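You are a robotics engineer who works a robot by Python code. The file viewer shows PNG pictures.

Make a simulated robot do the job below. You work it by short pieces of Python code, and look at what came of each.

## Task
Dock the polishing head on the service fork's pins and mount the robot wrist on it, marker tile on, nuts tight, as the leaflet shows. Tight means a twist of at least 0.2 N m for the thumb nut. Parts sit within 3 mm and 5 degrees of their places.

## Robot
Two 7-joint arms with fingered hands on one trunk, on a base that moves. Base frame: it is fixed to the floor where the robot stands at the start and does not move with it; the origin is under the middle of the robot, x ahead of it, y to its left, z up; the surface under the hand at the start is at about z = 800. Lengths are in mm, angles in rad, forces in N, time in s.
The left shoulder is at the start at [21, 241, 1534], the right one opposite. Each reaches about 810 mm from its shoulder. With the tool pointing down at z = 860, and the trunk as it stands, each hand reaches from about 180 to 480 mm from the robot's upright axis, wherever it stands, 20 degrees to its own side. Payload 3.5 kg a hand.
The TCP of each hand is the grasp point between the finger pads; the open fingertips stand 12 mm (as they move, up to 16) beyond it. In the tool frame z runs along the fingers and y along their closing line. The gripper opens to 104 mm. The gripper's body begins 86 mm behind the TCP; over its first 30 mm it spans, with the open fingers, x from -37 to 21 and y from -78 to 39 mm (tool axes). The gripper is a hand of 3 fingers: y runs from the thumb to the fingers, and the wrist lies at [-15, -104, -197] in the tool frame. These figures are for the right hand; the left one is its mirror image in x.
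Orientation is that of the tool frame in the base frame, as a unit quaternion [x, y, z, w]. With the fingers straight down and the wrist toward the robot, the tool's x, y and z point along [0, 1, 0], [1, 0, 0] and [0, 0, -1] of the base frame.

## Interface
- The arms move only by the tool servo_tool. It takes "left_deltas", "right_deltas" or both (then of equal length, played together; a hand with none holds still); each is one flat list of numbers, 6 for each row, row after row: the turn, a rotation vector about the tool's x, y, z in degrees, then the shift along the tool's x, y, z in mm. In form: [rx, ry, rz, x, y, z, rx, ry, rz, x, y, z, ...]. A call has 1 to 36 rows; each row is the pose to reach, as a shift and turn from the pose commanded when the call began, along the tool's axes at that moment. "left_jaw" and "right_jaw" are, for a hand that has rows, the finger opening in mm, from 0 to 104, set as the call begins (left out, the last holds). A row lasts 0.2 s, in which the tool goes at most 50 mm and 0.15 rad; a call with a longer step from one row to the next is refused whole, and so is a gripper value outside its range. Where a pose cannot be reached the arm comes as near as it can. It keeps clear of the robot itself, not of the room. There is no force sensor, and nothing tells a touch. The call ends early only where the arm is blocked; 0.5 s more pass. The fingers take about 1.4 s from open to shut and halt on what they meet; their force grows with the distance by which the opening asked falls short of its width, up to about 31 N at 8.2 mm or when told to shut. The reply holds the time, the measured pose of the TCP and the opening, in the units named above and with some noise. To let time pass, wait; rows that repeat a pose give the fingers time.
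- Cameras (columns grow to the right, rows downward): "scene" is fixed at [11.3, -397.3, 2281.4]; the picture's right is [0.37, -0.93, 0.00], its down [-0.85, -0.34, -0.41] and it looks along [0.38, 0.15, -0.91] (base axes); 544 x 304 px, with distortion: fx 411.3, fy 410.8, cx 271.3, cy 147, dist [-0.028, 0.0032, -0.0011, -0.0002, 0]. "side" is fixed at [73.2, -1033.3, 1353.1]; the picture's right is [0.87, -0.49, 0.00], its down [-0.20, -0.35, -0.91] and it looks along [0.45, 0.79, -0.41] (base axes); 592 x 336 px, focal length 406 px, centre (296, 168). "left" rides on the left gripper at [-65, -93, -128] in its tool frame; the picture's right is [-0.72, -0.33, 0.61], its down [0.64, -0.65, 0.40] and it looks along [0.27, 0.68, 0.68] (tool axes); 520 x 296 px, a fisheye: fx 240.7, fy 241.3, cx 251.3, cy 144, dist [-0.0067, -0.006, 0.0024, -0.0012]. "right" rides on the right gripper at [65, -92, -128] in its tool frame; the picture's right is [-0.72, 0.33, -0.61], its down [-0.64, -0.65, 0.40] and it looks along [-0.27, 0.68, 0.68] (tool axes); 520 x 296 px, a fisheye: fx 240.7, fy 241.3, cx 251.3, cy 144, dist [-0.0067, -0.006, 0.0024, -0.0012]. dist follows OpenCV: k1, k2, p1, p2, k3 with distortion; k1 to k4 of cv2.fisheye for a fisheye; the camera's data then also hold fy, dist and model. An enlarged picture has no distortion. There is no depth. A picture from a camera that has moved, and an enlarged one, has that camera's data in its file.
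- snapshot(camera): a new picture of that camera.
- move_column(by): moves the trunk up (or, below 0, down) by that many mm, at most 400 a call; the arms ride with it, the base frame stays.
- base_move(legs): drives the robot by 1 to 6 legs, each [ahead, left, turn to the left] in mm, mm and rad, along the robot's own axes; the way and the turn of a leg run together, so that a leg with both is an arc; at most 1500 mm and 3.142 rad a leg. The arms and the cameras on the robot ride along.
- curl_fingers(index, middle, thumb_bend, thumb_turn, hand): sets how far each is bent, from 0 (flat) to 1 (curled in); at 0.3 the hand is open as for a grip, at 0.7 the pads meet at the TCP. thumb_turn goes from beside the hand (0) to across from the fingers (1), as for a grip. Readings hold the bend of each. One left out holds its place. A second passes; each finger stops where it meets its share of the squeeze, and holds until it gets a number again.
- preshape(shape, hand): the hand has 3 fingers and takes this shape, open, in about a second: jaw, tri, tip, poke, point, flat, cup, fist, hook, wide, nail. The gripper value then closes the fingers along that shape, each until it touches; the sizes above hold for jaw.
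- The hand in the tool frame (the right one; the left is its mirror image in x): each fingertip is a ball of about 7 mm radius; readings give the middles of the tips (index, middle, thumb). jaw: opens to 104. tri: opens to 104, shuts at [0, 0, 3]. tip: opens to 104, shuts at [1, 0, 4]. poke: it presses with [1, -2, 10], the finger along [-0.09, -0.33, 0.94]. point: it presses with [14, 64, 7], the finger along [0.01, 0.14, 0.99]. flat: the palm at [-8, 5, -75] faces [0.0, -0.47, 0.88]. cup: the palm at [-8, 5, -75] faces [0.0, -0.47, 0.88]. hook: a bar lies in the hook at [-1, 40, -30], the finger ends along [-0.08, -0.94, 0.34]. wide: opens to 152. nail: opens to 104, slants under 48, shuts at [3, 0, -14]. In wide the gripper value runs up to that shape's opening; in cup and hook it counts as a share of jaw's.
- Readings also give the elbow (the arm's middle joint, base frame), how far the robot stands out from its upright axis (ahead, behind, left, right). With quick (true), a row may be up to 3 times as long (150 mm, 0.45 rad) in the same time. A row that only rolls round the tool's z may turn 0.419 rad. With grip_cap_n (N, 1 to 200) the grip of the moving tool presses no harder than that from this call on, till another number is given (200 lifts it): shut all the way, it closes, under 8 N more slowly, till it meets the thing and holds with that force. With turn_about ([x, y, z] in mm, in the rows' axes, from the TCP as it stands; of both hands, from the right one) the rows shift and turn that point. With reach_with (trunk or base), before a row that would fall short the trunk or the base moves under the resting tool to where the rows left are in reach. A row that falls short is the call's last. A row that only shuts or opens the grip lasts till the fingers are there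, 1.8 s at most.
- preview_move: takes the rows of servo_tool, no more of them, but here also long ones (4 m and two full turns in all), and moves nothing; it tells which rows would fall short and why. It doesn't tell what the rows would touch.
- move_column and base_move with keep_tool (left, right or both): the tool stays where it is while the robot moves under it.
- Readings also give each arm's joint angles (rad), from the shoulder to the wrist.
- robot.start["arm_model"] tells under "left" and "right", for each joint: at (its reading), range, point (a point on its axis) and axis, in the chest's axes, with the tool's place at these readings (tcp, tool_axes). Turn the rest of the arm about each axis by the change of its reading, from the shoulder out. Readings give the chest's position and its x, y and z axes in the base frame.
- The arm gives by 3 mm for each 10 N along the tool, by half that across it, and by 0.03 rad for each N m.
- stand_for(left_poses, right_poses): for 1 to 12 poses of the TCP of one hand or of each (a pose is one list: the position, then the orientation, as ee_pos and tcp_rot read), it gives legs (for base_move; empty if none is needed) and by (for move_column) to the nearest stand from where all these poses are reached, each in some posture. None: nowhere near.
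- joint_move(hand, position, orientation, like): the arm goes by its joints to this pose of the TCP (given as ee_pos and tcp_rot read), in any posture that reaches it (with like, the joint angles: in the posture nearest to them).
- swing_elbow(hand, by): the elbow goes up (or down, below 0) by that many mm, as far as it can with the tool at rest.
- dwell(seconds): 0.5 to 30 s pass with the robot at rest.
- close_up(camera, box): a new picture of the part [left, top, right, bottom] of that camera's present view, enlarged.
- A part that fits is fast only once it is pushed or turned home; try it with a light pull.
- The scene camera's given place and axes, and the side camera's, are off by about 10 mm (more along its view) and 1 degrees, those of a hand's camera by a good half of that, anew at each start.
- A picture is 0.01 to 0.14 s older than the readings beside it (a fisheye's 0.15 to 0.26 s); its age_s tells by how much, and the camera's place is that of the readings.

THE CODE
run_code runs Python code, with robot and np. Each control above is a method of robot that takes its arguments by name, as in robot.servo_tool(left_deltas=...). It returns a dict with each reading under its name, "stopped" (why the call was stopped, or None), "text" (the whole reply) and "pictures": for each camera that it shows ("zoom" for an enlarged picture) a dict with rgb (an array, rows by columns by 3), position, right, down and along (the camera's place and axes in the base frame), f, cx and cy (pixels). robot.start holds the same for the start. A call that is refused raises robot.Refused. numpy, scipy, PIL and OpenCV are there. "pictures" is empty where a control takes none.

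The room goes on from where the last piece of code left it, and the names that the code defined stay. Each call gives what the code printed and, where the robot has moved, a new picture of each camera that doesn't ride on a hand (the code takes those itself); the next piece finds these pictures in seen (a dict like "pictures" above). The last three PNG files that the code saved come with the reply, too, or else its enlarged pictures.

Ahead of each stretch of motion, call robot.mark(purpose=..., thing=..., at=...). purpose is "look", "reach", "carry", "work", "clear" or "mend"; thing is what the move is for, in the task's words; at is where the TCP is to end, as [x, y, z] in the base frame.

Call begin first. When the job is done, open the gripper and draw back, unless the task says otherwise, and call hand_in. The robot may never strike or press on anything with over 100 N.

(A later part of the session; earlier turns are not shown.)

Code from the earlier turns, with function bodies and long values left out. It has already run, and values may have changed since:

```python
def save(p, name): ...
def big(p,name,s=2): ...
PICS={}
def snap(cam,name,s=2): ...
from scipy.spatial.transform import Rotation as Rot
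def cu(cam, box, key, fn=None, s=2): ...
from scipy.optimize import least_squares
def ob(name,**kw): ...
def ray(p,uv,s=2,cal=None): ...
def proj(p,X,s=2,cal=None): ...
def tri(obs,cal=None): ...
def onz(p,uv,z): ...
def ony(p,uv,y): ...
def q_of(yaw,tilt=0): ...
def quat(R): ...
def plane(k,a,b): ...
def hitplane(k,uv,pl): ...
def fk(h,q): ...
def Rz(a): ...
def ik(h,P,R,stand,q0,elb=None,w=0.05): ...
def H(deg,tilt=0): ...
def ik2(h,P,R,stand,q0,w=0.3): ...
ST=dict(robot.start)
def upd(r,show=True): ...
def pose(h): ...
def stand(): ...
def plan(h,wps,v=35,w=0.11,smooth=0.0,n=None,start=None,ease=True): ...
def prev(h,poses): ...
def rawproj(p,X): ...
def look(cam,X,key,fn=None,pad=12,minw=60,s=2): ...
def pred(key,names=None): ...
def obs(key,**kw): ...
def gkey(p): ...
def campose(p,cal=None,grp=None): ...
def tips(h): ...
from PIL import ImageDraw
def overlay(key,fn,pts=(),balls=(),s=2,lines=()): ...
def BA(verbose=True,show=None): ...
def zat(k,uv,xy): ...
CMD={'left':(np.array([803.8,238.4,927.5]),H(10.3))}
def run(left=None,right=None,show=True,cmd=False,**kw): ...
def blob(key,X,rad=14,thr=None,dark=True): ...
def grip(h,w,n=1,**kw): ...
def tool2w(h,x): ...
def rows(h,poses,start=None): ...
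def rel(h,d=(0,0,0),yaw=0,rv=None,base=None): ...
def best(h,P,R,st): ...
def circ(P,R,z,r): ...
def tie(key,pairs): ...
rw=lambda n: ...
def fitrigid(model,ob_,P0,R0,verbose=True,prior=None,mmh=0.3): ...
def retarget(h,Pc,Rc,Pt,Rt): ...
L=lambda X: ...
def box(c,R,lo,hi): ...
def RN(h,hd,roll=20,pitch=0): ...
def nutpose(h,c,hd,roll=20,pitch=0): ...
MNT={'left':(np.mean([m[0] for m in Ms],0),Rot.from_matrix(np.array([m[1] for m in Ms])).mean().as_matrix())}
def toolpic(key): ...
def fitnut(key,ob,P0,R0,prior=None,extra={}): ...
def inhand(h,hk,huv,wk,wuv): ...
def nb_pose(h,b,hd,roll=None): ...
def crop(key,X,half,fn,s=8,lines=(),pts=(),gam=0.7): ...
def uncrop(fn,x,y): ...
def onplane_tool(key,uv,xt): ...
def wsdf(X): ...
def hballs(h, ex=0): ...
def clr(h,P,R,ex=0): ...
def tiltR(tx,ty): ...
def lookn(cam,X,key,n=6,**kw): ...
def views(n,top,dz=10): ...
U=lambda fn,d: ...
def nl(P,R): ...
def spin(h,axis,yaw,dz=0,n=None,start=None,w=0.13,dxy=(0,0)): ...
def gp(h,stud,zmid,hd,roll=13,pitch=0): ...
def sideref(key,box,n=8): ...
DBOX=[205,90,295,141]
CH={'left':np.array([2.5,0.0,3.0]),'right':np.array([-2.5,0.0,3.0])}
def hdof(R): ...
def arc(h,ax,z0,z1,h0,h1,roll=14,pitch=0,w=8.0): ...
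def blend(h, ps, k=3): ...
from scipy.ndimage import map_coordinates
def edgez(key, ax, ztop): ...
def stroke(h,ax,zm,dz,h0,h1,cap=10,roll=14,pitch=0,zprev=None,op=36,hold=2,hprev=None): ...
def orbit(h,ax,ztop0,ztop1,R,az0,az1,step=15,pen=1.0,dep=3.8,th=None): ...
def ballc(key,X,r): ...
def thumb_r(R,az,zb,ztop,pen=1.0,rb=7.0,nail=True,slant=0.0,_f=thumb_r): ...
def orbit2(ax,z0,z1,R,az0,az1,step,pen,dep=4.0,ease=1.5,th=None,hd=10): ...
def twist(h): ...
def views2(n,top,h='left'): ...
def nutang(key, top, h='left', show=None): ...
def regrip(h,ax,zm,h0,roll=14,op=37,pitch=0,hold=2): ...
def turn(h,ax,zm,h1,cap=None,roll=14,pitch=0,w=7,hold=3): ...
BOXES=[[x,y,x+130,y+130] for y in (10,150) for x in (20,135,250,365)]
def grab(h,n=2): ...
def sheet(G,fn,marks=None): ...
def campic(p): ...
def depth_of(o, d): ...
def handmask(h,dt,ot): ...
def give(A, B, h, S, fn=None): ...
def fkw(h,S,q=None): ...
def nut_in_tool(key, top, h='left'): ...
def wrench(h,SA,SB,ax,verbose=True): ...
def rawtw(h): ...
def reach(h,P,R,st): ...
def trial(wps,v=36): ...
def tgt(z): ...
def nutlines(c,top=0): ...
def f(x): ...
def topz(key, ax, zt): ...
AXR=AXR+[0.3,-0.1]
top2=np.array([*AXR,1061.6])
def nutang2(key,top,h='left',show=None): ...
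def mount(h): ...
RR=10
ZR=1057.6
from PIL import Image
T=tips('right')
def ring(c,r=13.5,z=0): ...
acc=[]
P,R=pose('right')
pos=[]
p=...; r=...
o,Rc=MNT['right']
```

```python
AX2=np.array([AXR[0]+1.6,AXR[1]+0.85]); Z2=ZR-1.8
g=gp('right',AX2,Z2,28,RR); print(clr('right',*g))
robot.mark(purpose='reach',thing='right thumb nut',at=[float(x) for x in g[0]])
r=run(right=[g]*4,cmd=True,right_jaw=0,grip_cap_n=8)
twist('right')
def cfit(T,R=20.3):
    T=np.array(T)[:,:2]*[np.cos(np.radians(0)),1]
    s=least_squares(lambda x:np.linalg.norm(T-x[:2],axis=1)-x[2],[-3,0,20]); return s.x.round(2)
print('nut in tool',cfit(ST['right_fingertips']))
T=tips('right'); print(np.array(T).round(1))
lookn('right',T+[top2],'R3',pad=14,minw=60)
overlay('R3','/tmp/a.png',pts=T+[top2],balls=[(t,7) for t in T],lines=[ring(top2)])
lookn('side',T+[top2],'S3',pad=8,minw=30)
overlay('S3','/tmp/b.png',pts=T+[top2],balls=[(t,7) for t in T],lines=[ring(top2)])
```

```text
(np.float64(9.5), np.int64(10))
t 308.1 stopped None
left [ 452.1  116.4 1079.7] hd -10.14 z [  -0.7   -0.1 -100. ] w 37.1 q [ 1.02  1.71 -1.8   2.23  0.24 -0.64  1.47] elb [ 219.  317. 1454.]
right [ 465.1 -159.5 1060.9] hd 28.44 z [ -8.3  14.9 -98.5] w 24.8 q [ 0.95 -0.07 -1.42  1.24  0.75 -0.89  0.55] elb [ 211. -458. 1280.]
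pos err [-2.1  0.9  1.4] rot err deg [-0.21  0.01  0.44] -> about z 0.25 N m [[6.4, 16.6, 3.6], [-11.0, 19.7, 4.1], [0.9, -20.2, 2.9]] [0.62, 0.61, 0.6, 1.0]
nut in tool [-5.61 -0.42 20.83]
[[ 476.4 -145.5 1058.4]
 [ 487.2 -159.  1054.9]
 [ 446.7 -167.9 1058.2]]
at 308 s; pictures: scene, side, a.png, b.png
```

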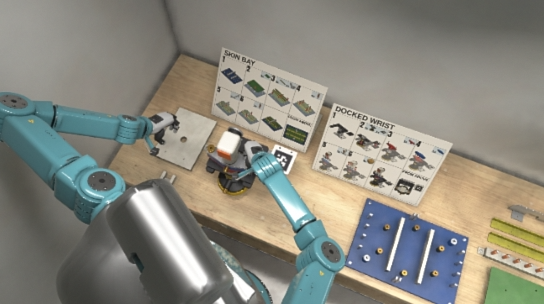

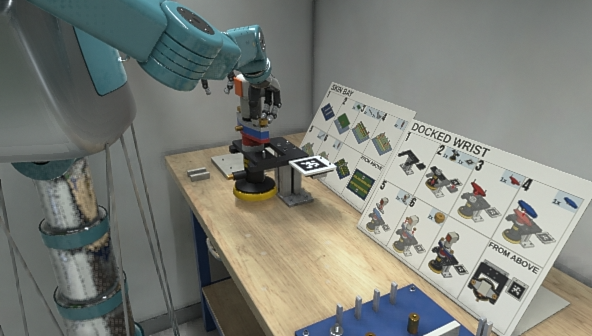

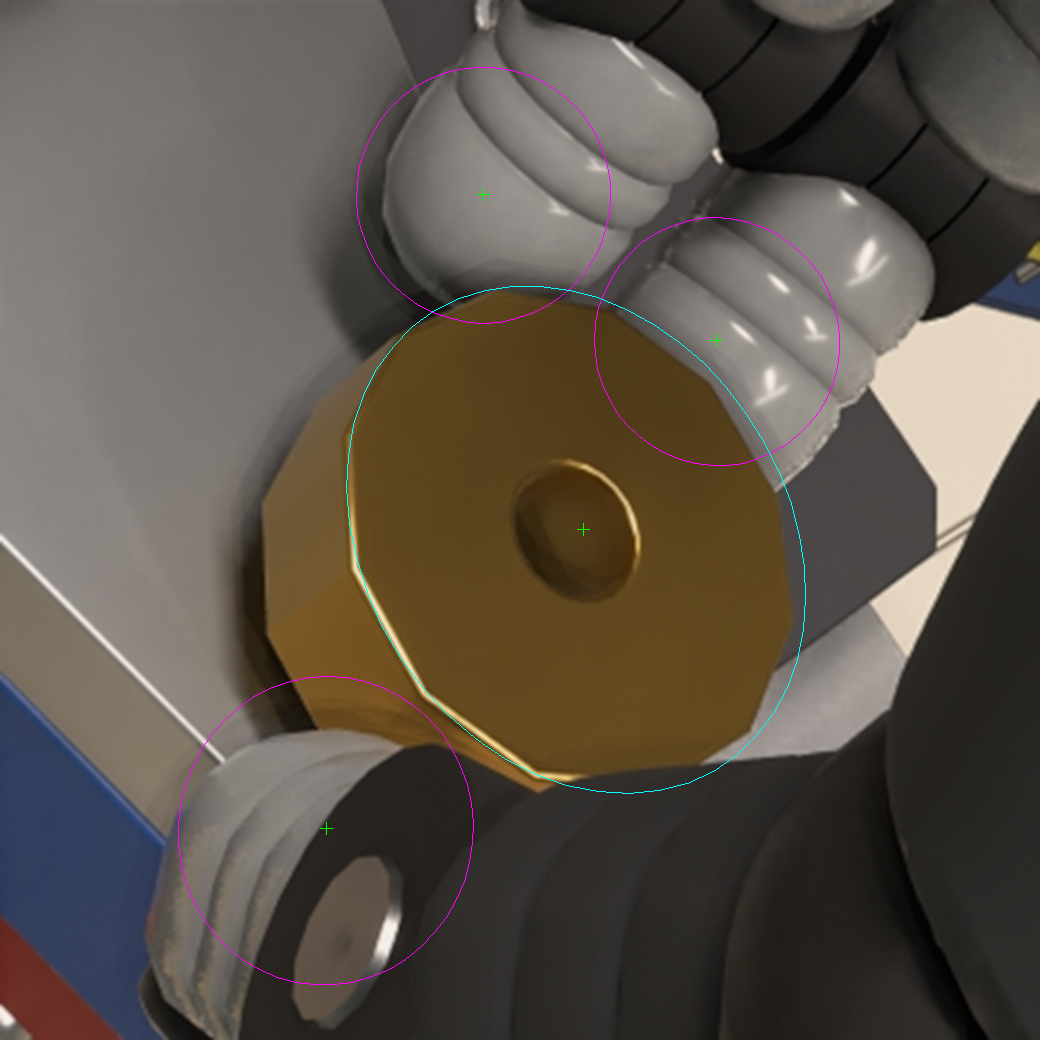

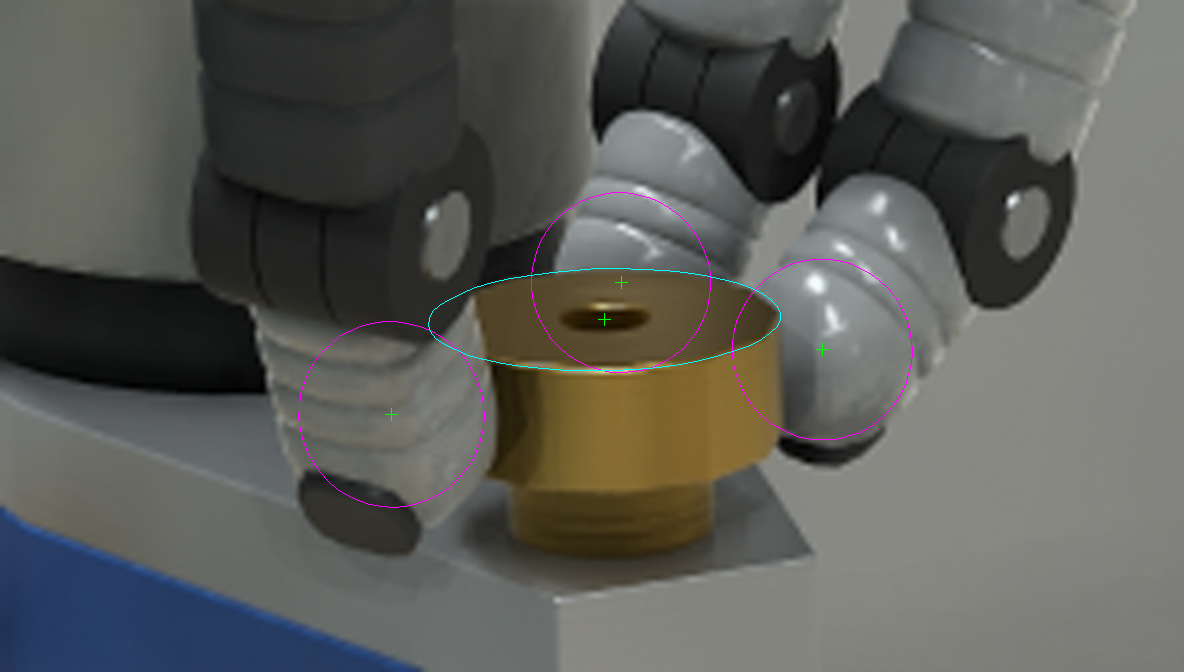

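```python
CH['right']=np.array([-5.6,-0.4,3.3])
c=CMD['right'][0]+CMD['right'][1]@CH['right']; AX2=c[:2]; Z2=c[2]; print(c, gp('right',AX2,Z2,28,RR)[0]-CMD['right'][0])
G0=grab('right'); G0l=grab('left')
robot.mark(purpose='work',thing='right thumb nut',at=[float(x) for x in CMD['right'][0]])
r=robot.curl_fingers(hand='right',index=0.52,middle=0.85,thumb_bend=0.85,thumb_turn=1.0); upd(r,False); print(r['stopped'],r['time_s'],r['right_gripper_width'],r['right_shape']); twist('right')
fw=arc('right',AX2,Z2,Z2,28,16,RR,0,w=5)
robot.mark(purpose='work',thing='right thumb nut',at=[float(x) for x in fw[-1][0]])
r=run(right=[CMD['right']]*2+fw+[fw[-1]],cmd=True,grip_cap_n=200); twist('right')
def shots(tag,topp):
    T=tips('right')
    lookn('right',T+[topp],'R'+tag,pad=14,minw=60); big(PICS['R'+tag],'/tmp/a.png')
    lookn('side',T+[topp],'S'+tag,pad=8,minw=30); big(PICS['S'+tag],'/tmp/b.png')
    return nutang('R'+tag,topp,'right')
nutang('R3',top2,'right')
shots('4',top2)
```

```text
[ 469.17 -164.99 1055.25] [0. 0. 0.]
None 309.3 30.0 fingers
pos err [-4.1  0.5  1.7] rot err deg [-0.21  0.01  0.44] -> about z 0.25 N m [[6.5, 28.4, 3.8], [-12.0, 18.3, 3.9], [-1.0, -16.0, 3.0]] [0.54, 0.61, 0.64, 1.0]
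t 310.7 stopped None
left [ 450.9  114.9 1080.4] hd -10.14 z [  -0.7   -0.1 -100. ] w 37.1 q [ 1.02  1.71 -1.79  2.23  0.25 -0.64  1.46] elb [ 216.  315. 1456.]
right [ 464.8 -159.9 1060.4] hd 16.52 z [ -5.5  16.3 -98.5] w 32.9 q [ 0.96 -0.08 -1.48  1.29  0.58 -0.96  0.9 ] elb [ 212. -459. 1281.]
pos err [-3.4  0.2  0.9] rot err deg [-0.21  0.32  0.52] -> about z 0.30 N m [[6.1, 29.4, 3.2], [-12.4, 17.8, 3.4], [-1.0, -16.9, 3.8]] [0.52, 0.62, 0.65, 1.0]
R3 corner angle 9.4 centre [-0.6  0.2] R 13.4 inliers 102 101
R4 corner angle 8.0 centre [0.3 0.7] R 13.3 inliers 96 101
at 311 s; pictures: scene, side, a.png, b.png
```

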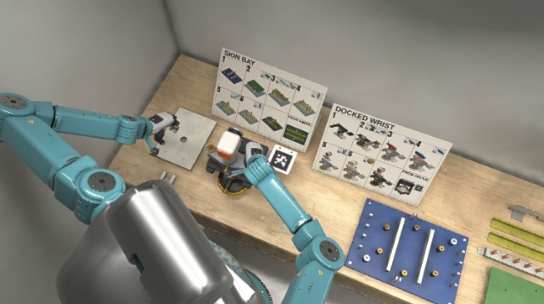

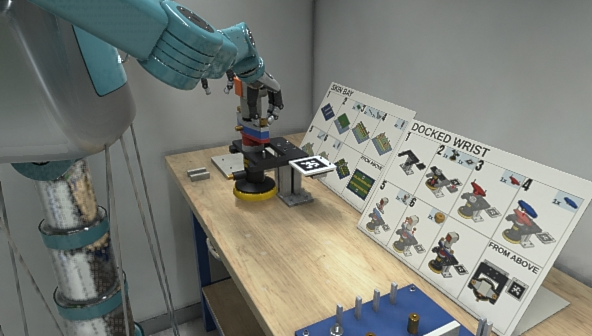

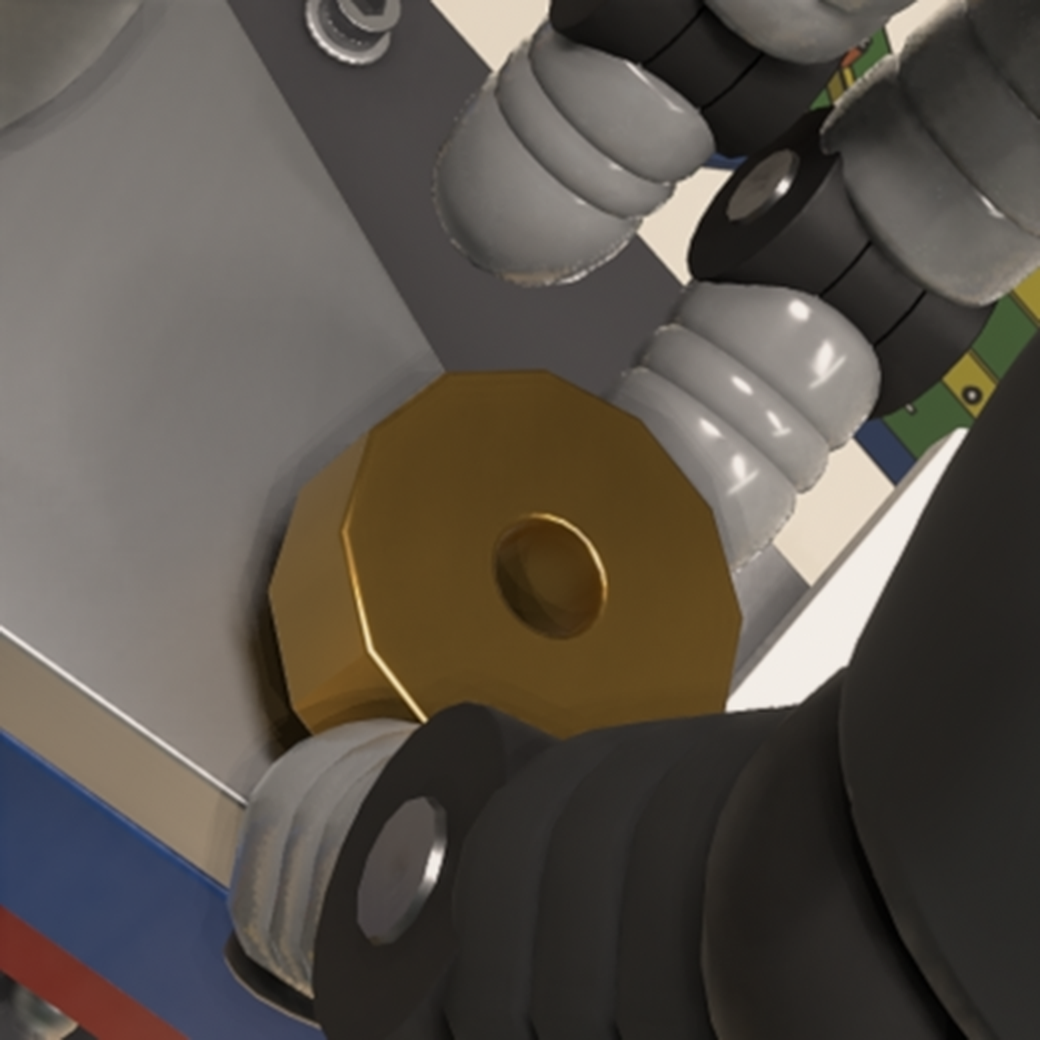

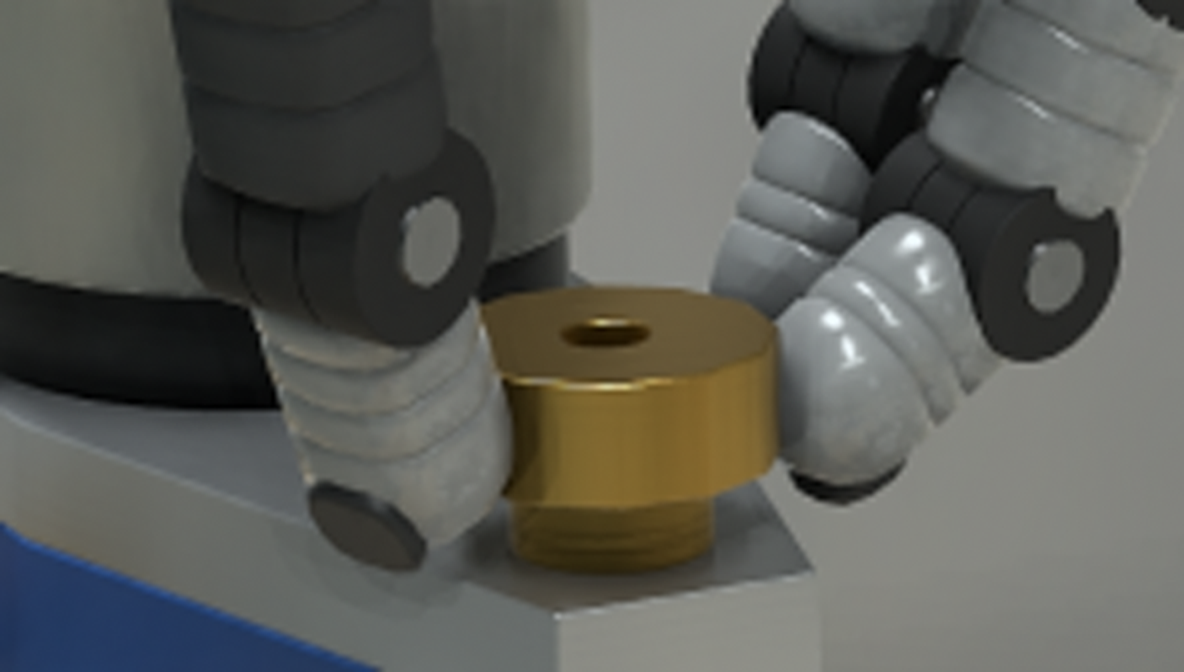

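```python
def unroll(key,topp,z=-4.5,r=13.2,rng=(-80,80),dz=(-10,1)):
    p=PICS[key]; a=np.asarray(p['rgb'],float); o,_=campose(p); v=o-topp; a0=np.degrees(np.arctan2(v[1],v[0]))
    A=np.round(a0/10)*10+np.arange(rng[0],rng[1],0.2); Z=np.arange(dz[1],dz[0],-0.06)
    X=topp+np.stack([r*np.cos(np.radians(A))[None].repeat(len(Z),0),r*np.sin(np.radians(A))[None].repeat(len(Z),0),Z[:,None].repeat(len(A),1)],-1)
    uv=proj(key,X,1); im=np.stack([map_coordinates(a[...,k],[uv[...,1],uv[...,0]],order=1) for k in range(3)],-1)
    im=Image.fromarray(np.clip(255*(im/255)**.6,0,255).astype(np.uint8)); d=ImageDraw.Draw(im)
    for t in np.arange(A[0],A[-1],10): d.text(((t-A[0])*5,0),'%d'%round(t%360),fill=(0,255,255)); d.line([(t-A[0])*5,0,(t-A[0])*5,20],fill=(0,255,255))
    return im
ims=[unroll(k,top2) for k in('S2','S3','S4')]
Image.fromarray(np.vstack([np.asarray(i) for i in ims])).save('/tmp/c.png')
def topview(key,topp,s=14,h=18):
    p=PICS[key]; a=np.asarray(p['rgb'],float); g=np.arange(-h,h,1/s)
    X=topp+np.stack([-g[:,None].repeat(len(g),1),-g[None].repeat(len(g),0),0*g[None].repeat(len(g),0)],-1)
    uv=proj(key,X,1); im=np.stack([map_coordinates(a[...,k],[uv[...,1],uv[...,0]],order=1) for k in range(3)],-1)
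    return np.clip(255*(im/255)**.6,0,255).astype(np.uint8)
Image.fromarray(np.hstack([topview(k,top2) for k in('R3','R4')])).save('/tmp/d.png')
for k in ('R3','R4'): print(np.degrees(np.arctan2(PICS[k]['along'][1],PICS[k]['along'][0])),PICS[k]['position'],PICS[k]['age_s'])
```

```text
16.139789543249407 [ 362.5 -167.4 1197.2] 0.243
4.132591593035668 [ 364.5 -146.  1197.6] 0.217
at 311 s; pictures: c.png, d.png
```

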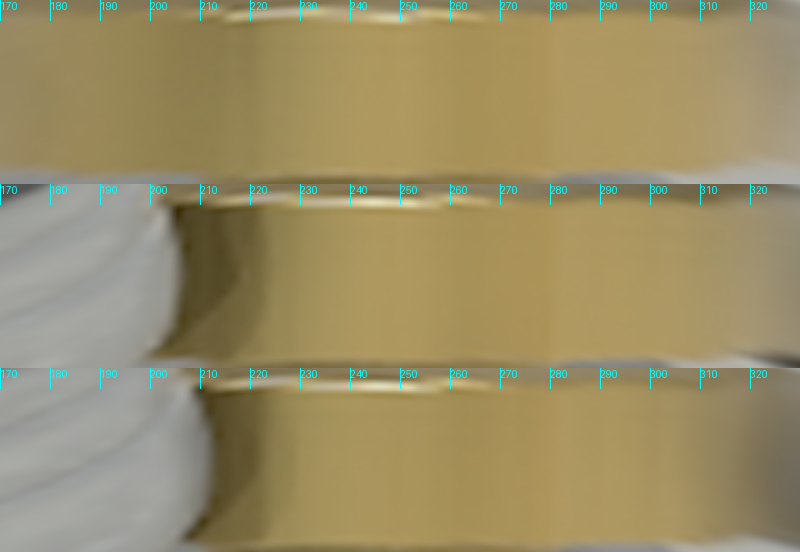

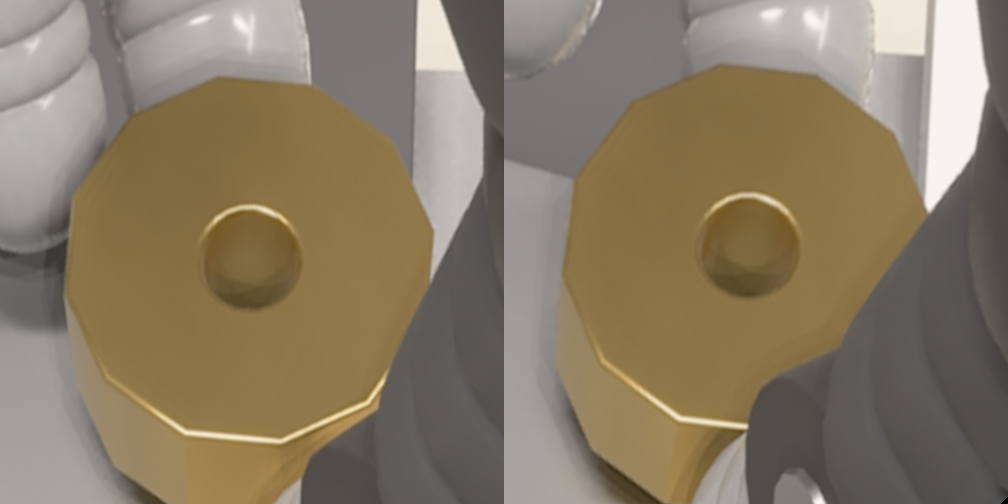

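```python
fw=arc('right',AX2,Z2,Z2+0.6,16,-10,RR,0,w=8.5); Z2+=0.6
print([clr('right',*p)[0] for p in fw])
robot.mark(purpose='work',thing='right thumb nut',at=[float(x) for x in fw[-1][0]])
r=run(right=fw,cmd=True); twist('right')
GA=grab('right'); GAl=grab('left')
shots('5',top2)
Image.fromarray(np.hstack([topview(k,top2) for k in('R4','R5')])).save('/tmp/d.png')
```

```text
[np.float64(19.9), np.float64(24.3), np.float64(27.0), np.float64(27.3), np.float64(25.4)]
t 312.2 stopped None
left [ 451.   114.7 1080.3] hd -10.14 z [  -0.7   -0.1 -100. ] w 37.1 q [ 1.02  1.71 -1.8   2.23  0.25 -0.64  1.46] elb [ 218.  314. 1456.]
right [ 466.3 -161.2 1061. ] hd -9.83 z [  2.5  16.5 -98.6] w 33.1 q [ 0.92 -0.18 -1.5   1.29  0.3  -1.25  1.43] elb [ 208. -427. 1274.]
pos err [-4.1 -1.   0.9] rot err deg [-0.38  0.24  0.17] -> about z 0.10 N m [[6.1, 29.4, 3.2], [-11.1, 16.4, 2.6], [-4.1, -17.1, 3.6]] [0.52, 0.63, 0.65, 1.0]
R5 corner angle 9.5 centre [-1.3 -0. ] R 13.2 inliers 102 101
at 312 s; pictures: scene, side, a.png, b.png, d.png
```

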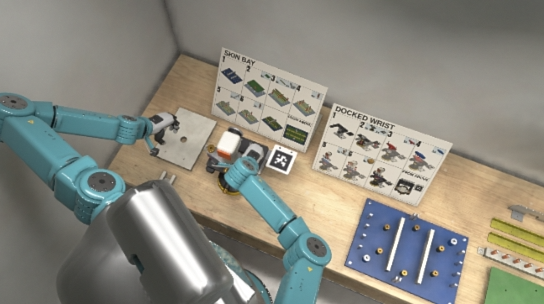

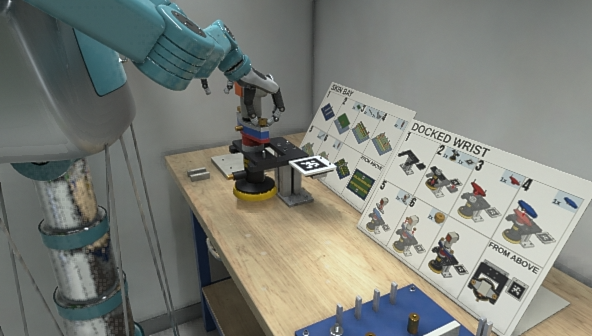

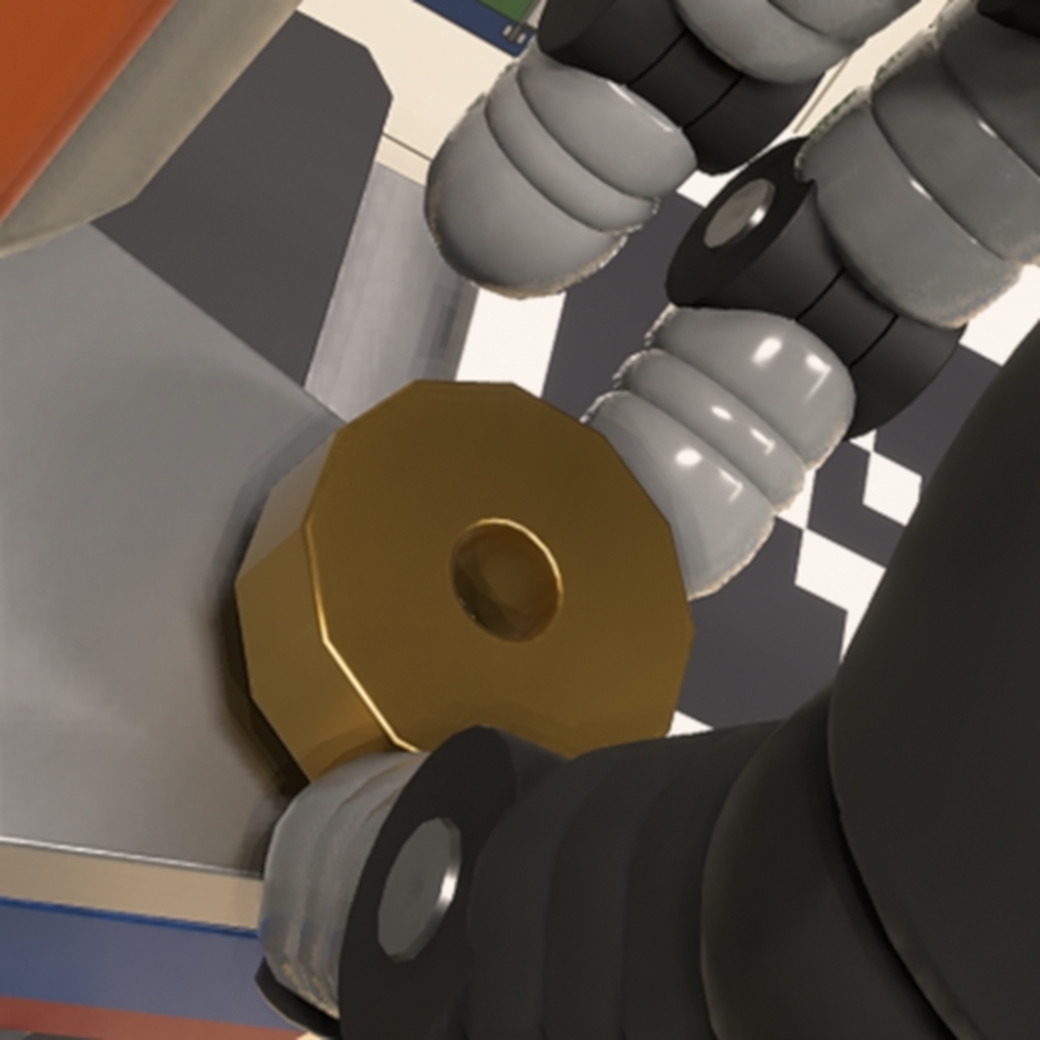

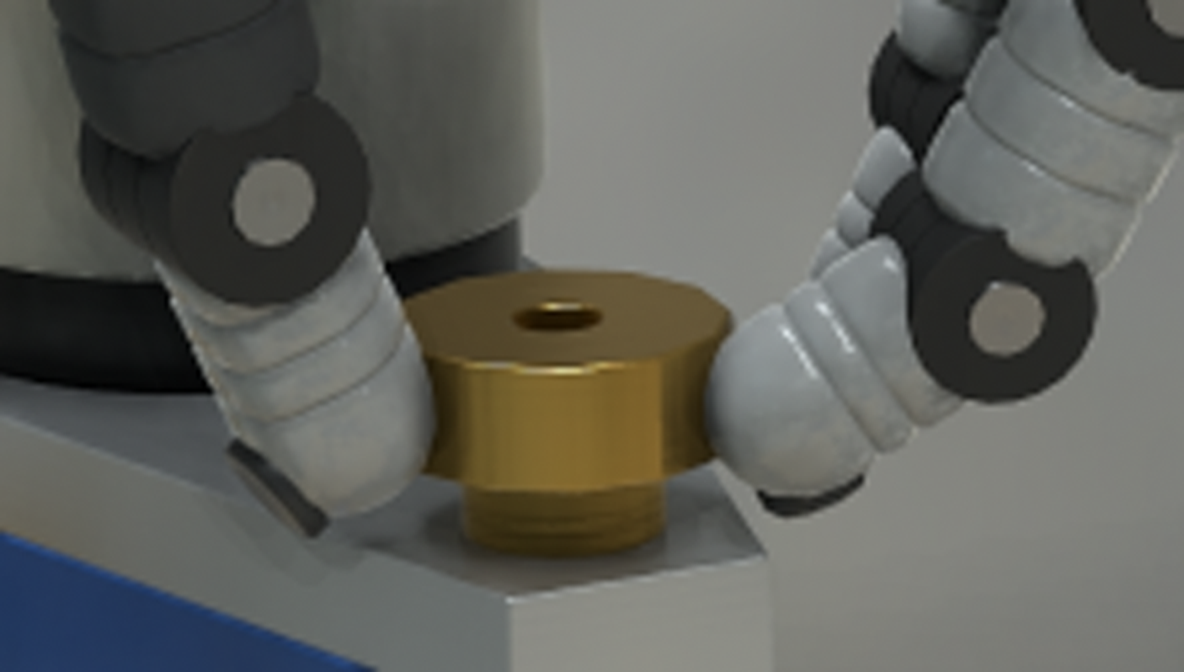

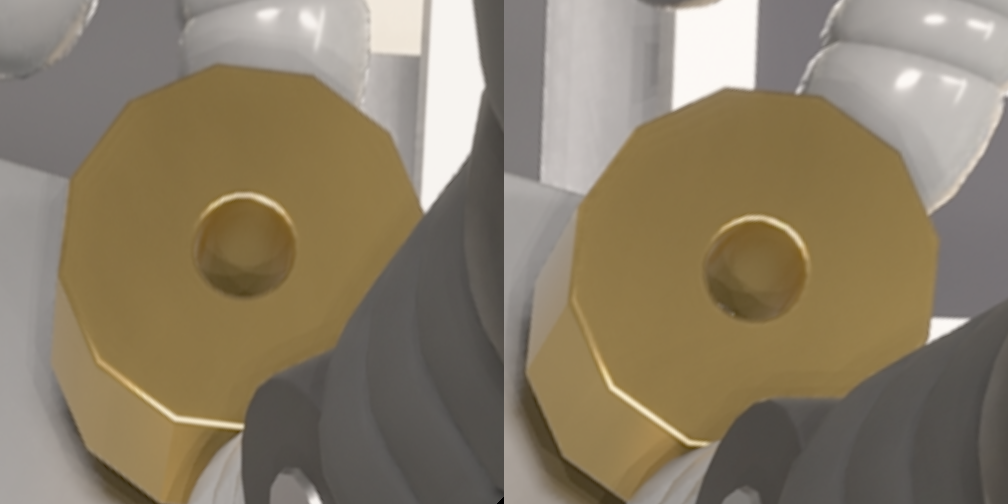

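```python
r=robot.dwell(seconds=0.6); upd(r,False); twist('right')
GA2=grab('right'); GA2l=grab('left')
robot.mark(purpose='work',thing='right thumb nut',at=[float(x) for x in CMD['right'][0]])
r=run(right=[CMD['right']]*4,cmd=True,right_jaw=40,show=False); twist('right'); STB=dict(ST); print(ST['right_shape'],ST['time_s'])
GB=grab('right'); GBl=grab('left')
for A,Al in((GA,GAl),(GA2,GA2l)):
    x,_=give(A,GB,'right',STB,'/tmp/a.png'); xl,_=give(Al,GBl,'left',STB)
shots('6',top2)
```

```text
pos err [-2.6  0.5  0.6] rot err deg [-0.3   0.15  0.24] -> about z 0.14 N m [[6.1, 29.4, 3.2], [-11.1, 16.4, 2.6], [3.8, -15.9, 2.9]] [0.52, 0.63, 0.66, 0.99]
pos err [-1.9  1.2  1.4] rot err deg [-0.22  0.06  0.23] -> about z 0.13 N m [[6.3, 27.8, 3.8], [-11.0, 26.5, 3.7], [1.0, -27.7, 2.3]] [0.54, 0.55, 0.54, 1.0]
jaw 314.6
right rot deg [0.37 0.2  0.68] shift [-1.89 -1.63 -0.12] n 178 inl 94 sd [0.   0.01 0.  ] [0.04 0.03 0.03]
left rot deg [ 0.01 -0.04 -0.01] shift [-0.79 -0.28  0.32] n 387 inl 249 sd [0.01 0.01 0.  ] [0.04 0.04 0.05]
right rot deg [-0.05  0.09  0.1 ] shift [-1.3  -0.83 -0.52] n 218 inl 191 sd [0.   0.01 0.  ] [0.03 0.02 0.02]
left rot deg [ 0.01 -0.01 -0.  ] shift [-0.31 -0.17  0.31] n 317 inl 221 sd [0.01 0.01 0.  ] [0.04 0.04 0.05]
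R6 corner angle 9.5 centre [ 0.2 -1.2] R 13.4 inliers 101 101
at 315 s; pictures: scene, side, a.png, b.png
```

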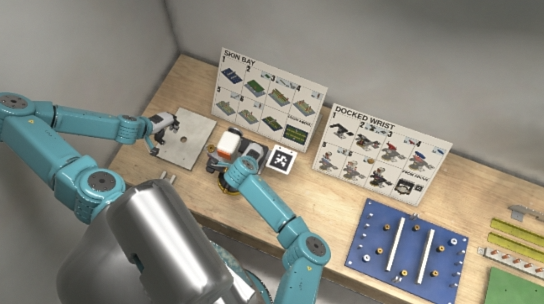

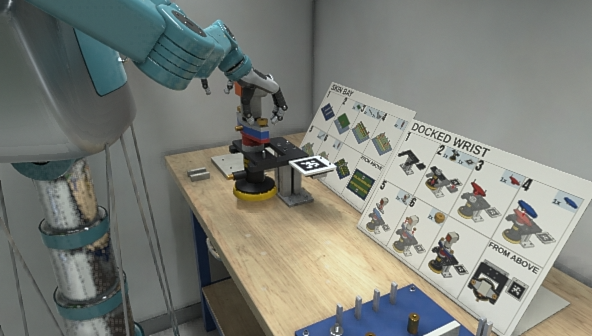

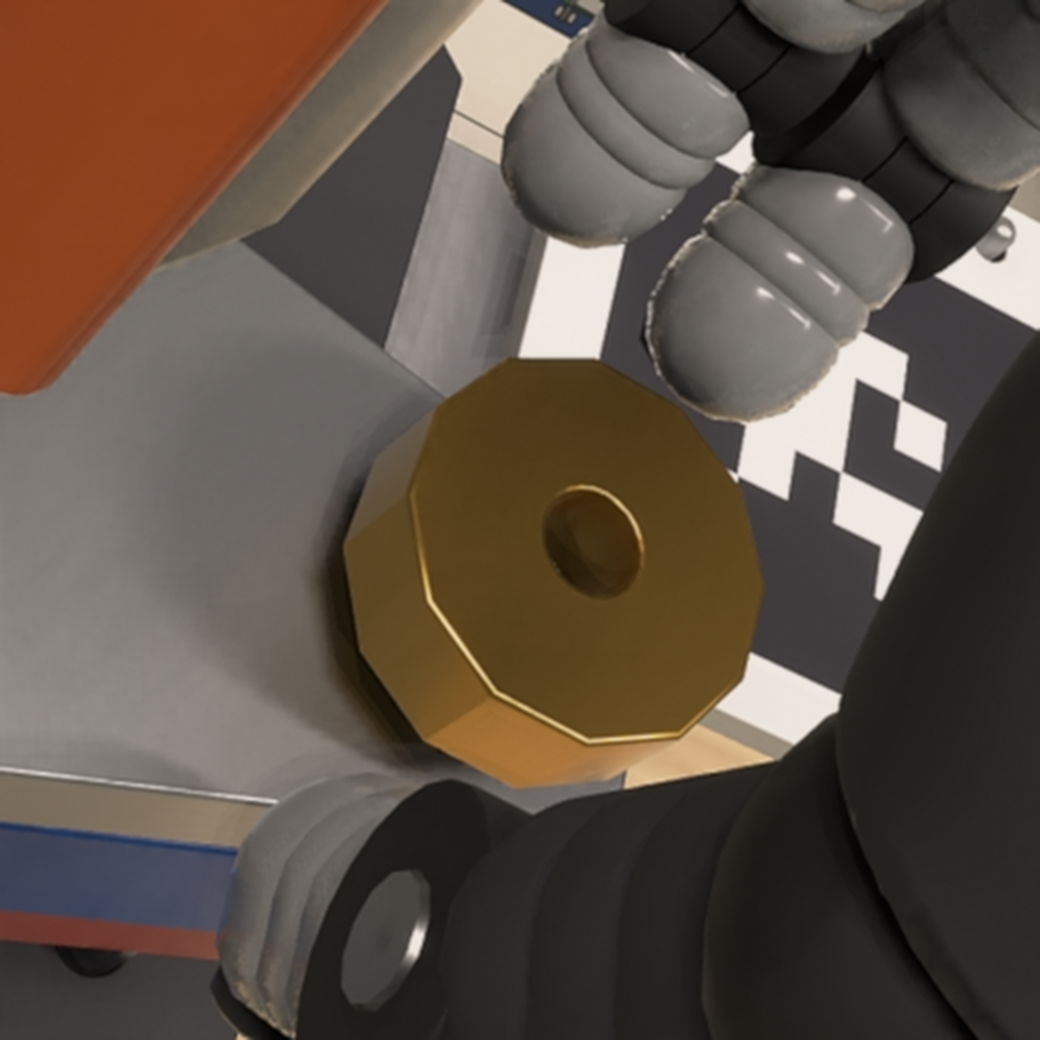

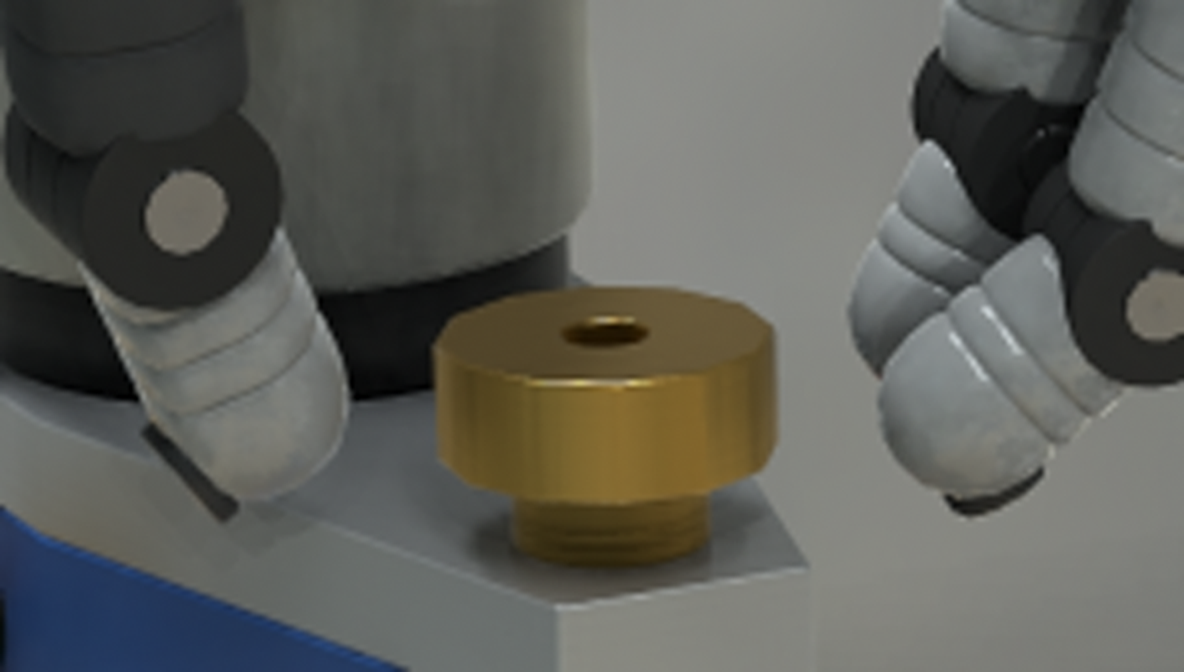

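```python
for G in (GA,GA2,GB,G0): print([p['age_s'] for p in G])
print([robot.close_up(camera='right',box=BOXES[0])['pictures']['zoom']['age_s'] for i in range(6)])
print([robot.close_up(camera='side',box=DBOX)['pictures']['zoom']['age_s'] for i in range(6)])
print([robot.snapshot(camera='scene')['pictures']['scene']['age_s'] for i in range(4)])
print(PICS['R5']['age_s'],PICS['S5']['age_s'],PICS['S6']['age_s'])
print(ST['text'])
```

```text
[0.229, 0.229, 0.229, 0.229, 0.229, 0.229, 0.229, 0.229]
[0.227, 0.227, 0.227, 0.227, 0.227, 0.227, 0.227, 0.227]
[0.22, 0.22, 0.22, 0.22, 0.22, 0.22, 0.22, 0.22]
[0.243, 0.243, 0.243, 0.243, 0.243, 0.243, 0.243, 0.243]
[0.22, 0.22, 0.22, 0.22, 0.22, 0.22]
[0.126, 0.126, 0.126, 0.126, 0.126, 0.126]
[0.105, 0.105, 0.105, 0.105]
0.229 0.101 0.126
time_s: 314.6
left_ee_pos: [452.0, 115.8, 1079.6]
left_tcp_rot: [0.767, 0.642, -0.003, -0.002]
left_gripper_width: 37.1
left_shape: jaw
left_bend: [0.55, 0.55, 0.57, 1.0]
left_fingertips: [[-6.1, 25.8, 3.8], [11.3, 25.8, 4.2], [1.1, -27.2, 2.9]]
left_joint angles: [1.021, 1.714, -1.796, 2.225, 0.246, -0.639, 1.464]
left_elbow: [221.0, 318.3, 1456.7]
right_ee_pos: [468.5, -159.0, 1061.5]
right_tcp_rot: [0.762, 0.642, 0.065, -0.055]
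right_gripper_width: 40.9
right_shape: jaw
right_bend: [0.54, 0.55, 0.54, 1.0]
right_fingertips: [[6.3, 27.8, 3.8], [-11.0, 26.5, 3.7], [1.0, -27.7, 2.3]]
right_joint angles: [0.918, -0.182, -1.503, 1.283, 0.293, -1.246, 1.429]
right_elbow: [210.5, -425.2, 1275.4]
right joints allow a turn about the tool's z of: [0.349, -1.047]
trunk travel left (down, up): [-548.0, 206.0]
robot x, y, heading: [25.2, -188.1, -0.352]
stands out: [472.0, 240.0, 607.0, 302.0]
chest position: [29.5, -191.6, 1452.8]
chest axes: [[0.9393, -0.343, -0.0123], [0.343, 0.9393, 0.0], [0.0115, -0.0042, 0.9999]]
at 315 s; pictures: 1536_zoom.png, 1537_zoom.png, 1538_zoom.png
```

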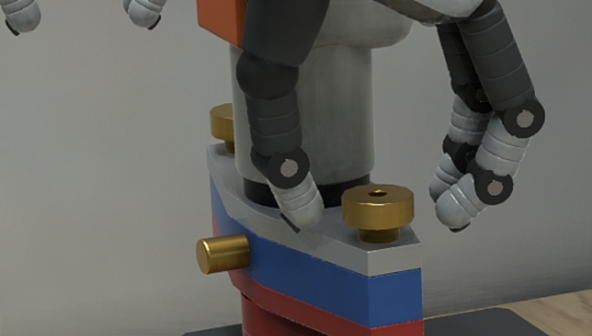

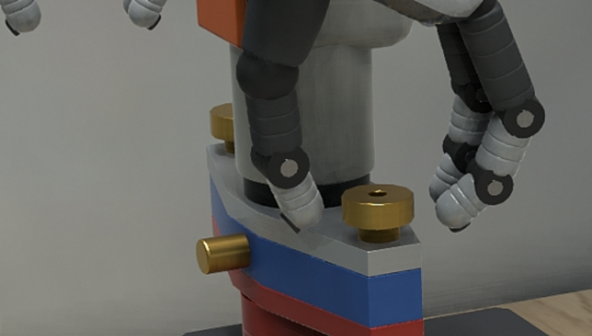

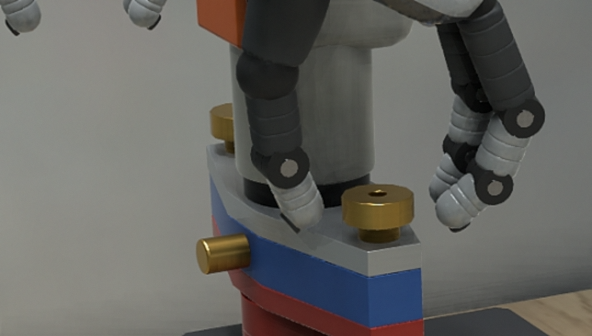

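```python
back=arc('right',AX2,Z2,Z2-0.6,-10,28,RR,0,w=6.4); print(len(back),[round(hdof(p[1]),1) for p in back],[clr('right',*p,ex=7)[0] for p in back])
robot.mark(purpose='work',thing='right thumb nut',at=[float(x) for x in back[-1][0]])
t0=ST['time_s']
r=run(right=back,cmd=True,show=False); print(t0,r['time_s'],r['stopped']); twist('right'); STC=dict(ST)
GC=grab('right'); GCl=grab('left'); print(GC[0]['age_s'])
x,_=give(GC,G0,'right',STC); xl,_=give(GCl,G0l,'left',STC)
```

```text
7 [np.float64(-6.8), np.float64(-0.5), np.float64(5.8), np.float64(12.2), np.float64(18.5), np.float64(24.8), np.float64(28.0)] [np.float64(27.5), np.float64(28.9), np.float64(24.4), np.float64(19.9), np.float64(15.6), np.float64(11.3), np.float64(9.1)]
314.6 316.4 None
pos err [-1.9  1.2  0.9] rot err deg [-0.23  0.05 -0.07] -> about z -0.04 N m [[6.2, 26.9, 4.3], [-11.0, 26.5, 3.7], [1.0, -27.7, 2.3]] [0.54, 0.54, 0.54, 1.0]
0.231
right rot deg [-0.05  0.14 -0.24] shift [-0.03 -0.46 -0.27] n 91 inl 55 sd [0.01 0.02 0.01] [0.1  0.11 0.06]
left rot deg [-0.   -0.01 -0.  ] shift [-0.13 -0.07  0.13] n 321 inl 277 sd [0.01 0.01 0.  ] [0.04 0.04 0.05]
at 316 s; pictures: scene, side, 1573_zoom.png, 1574_zoom.png, 1575_zoom.png
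```

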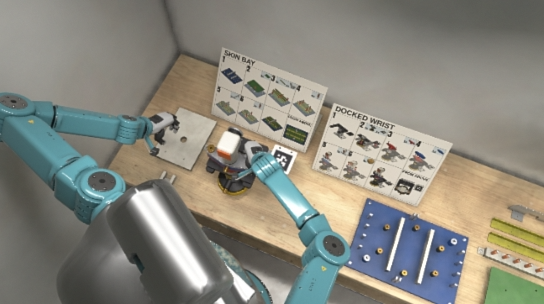

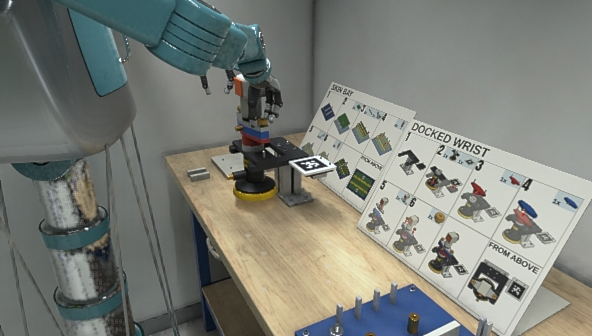

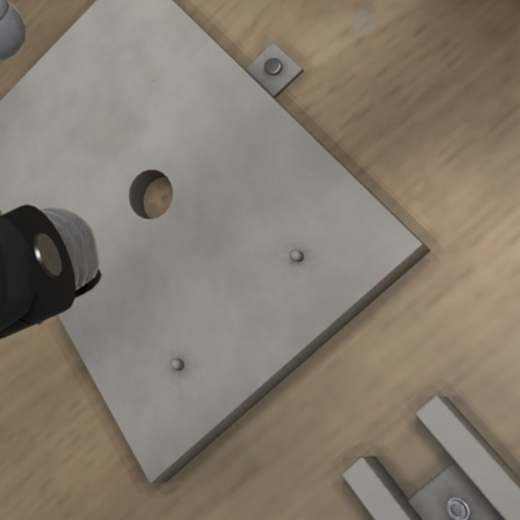

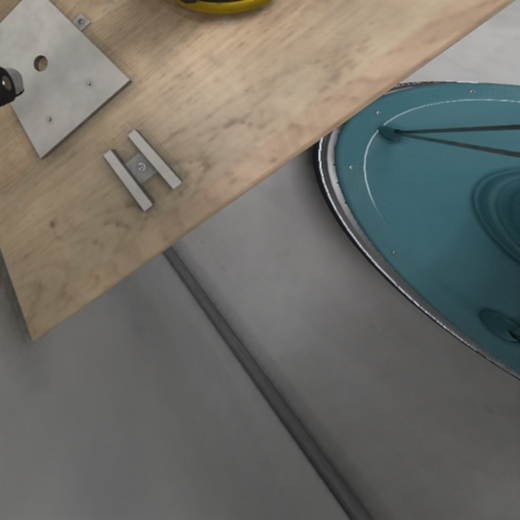

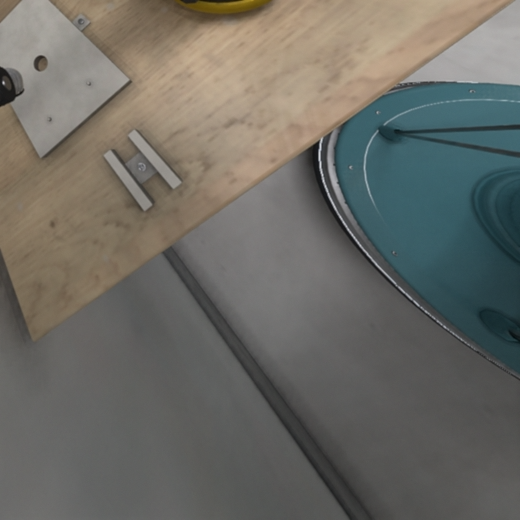

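```python
robot.mark(purpose='work',thing='right thumb nut',at=[float(x) for x in CMD['right'][0]])
r=robot.curl_fingers(hand='right',index=0.52,middle=0.85,thumb_bend=0.85,thumb_turn=1.0); upd(r,False); print(r['time_s']); twist('right')
fw=arc('right',AX2,Z2-0.6,Z2,28,-10,RR,0,w=12.7); print([round(hdof(p[1]),1) for p in fw])
robot.mark(purpose='work',thing='right thumb nut',at=[float(x) for x in fw[-1][0]])
r=run(right=fw+[fw[-1]],cmd=True,quick=True,show=False); print(r['time_s'],r['stopped']); twist('right')
GA3=grab('right'); GA3l=grab('left'); print(GA3[0]['age_s'])
x,_=give(GA3,GB,'right',STB); xl,_=give(GA3l,GBl,'left',STB)
shots('7',top2)
```

```text
317.5
pos err [-5.4 -1.9 -0.8] rot err deg [-0.27  0.2   0.04] -> about z 0.02 N m [[6.1, 29.8, 3.5], [-11.2, 21.1, 3.7], [0.6, -12.4, 0.7]] [0.52, 0.6, 0.64, 1.0]
[np.float64(21.7), np.float64(9.0), np.float64(-3.7), np.float64(-10.0)]
318.7 None
pos err [-6.3 -0.9 -0.3] rot err deg [0.05 0.44 0.27] -> about z 0.16 N m [[6.1, 29.8, 3.5], [-10.4, 20.4, 1.1], [-8.1, -10.2, 0.0]] [0.52, 0.61, 0.63, 1.0]
0.24
right rot deg [0.22 0.5  4.27] shift [-4.87 -2.23 -2.1 ] n 56 inl 14 sd [0.01 0.02 0.01] [0.11 0.08 0.09]
left rot deg [ 0.05 -0.01  0.  ] shift [-1.12 -0.96  0.88] n 268 inl 202 sd [0.01 0.01 0.01] [0.06 0.05 0.08]
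R7 corner angle 6.1 centre [2.7 0.3] R 13.4 inliers 102 101
at 319 s; pictures: scene, side, a.png, b.png
```

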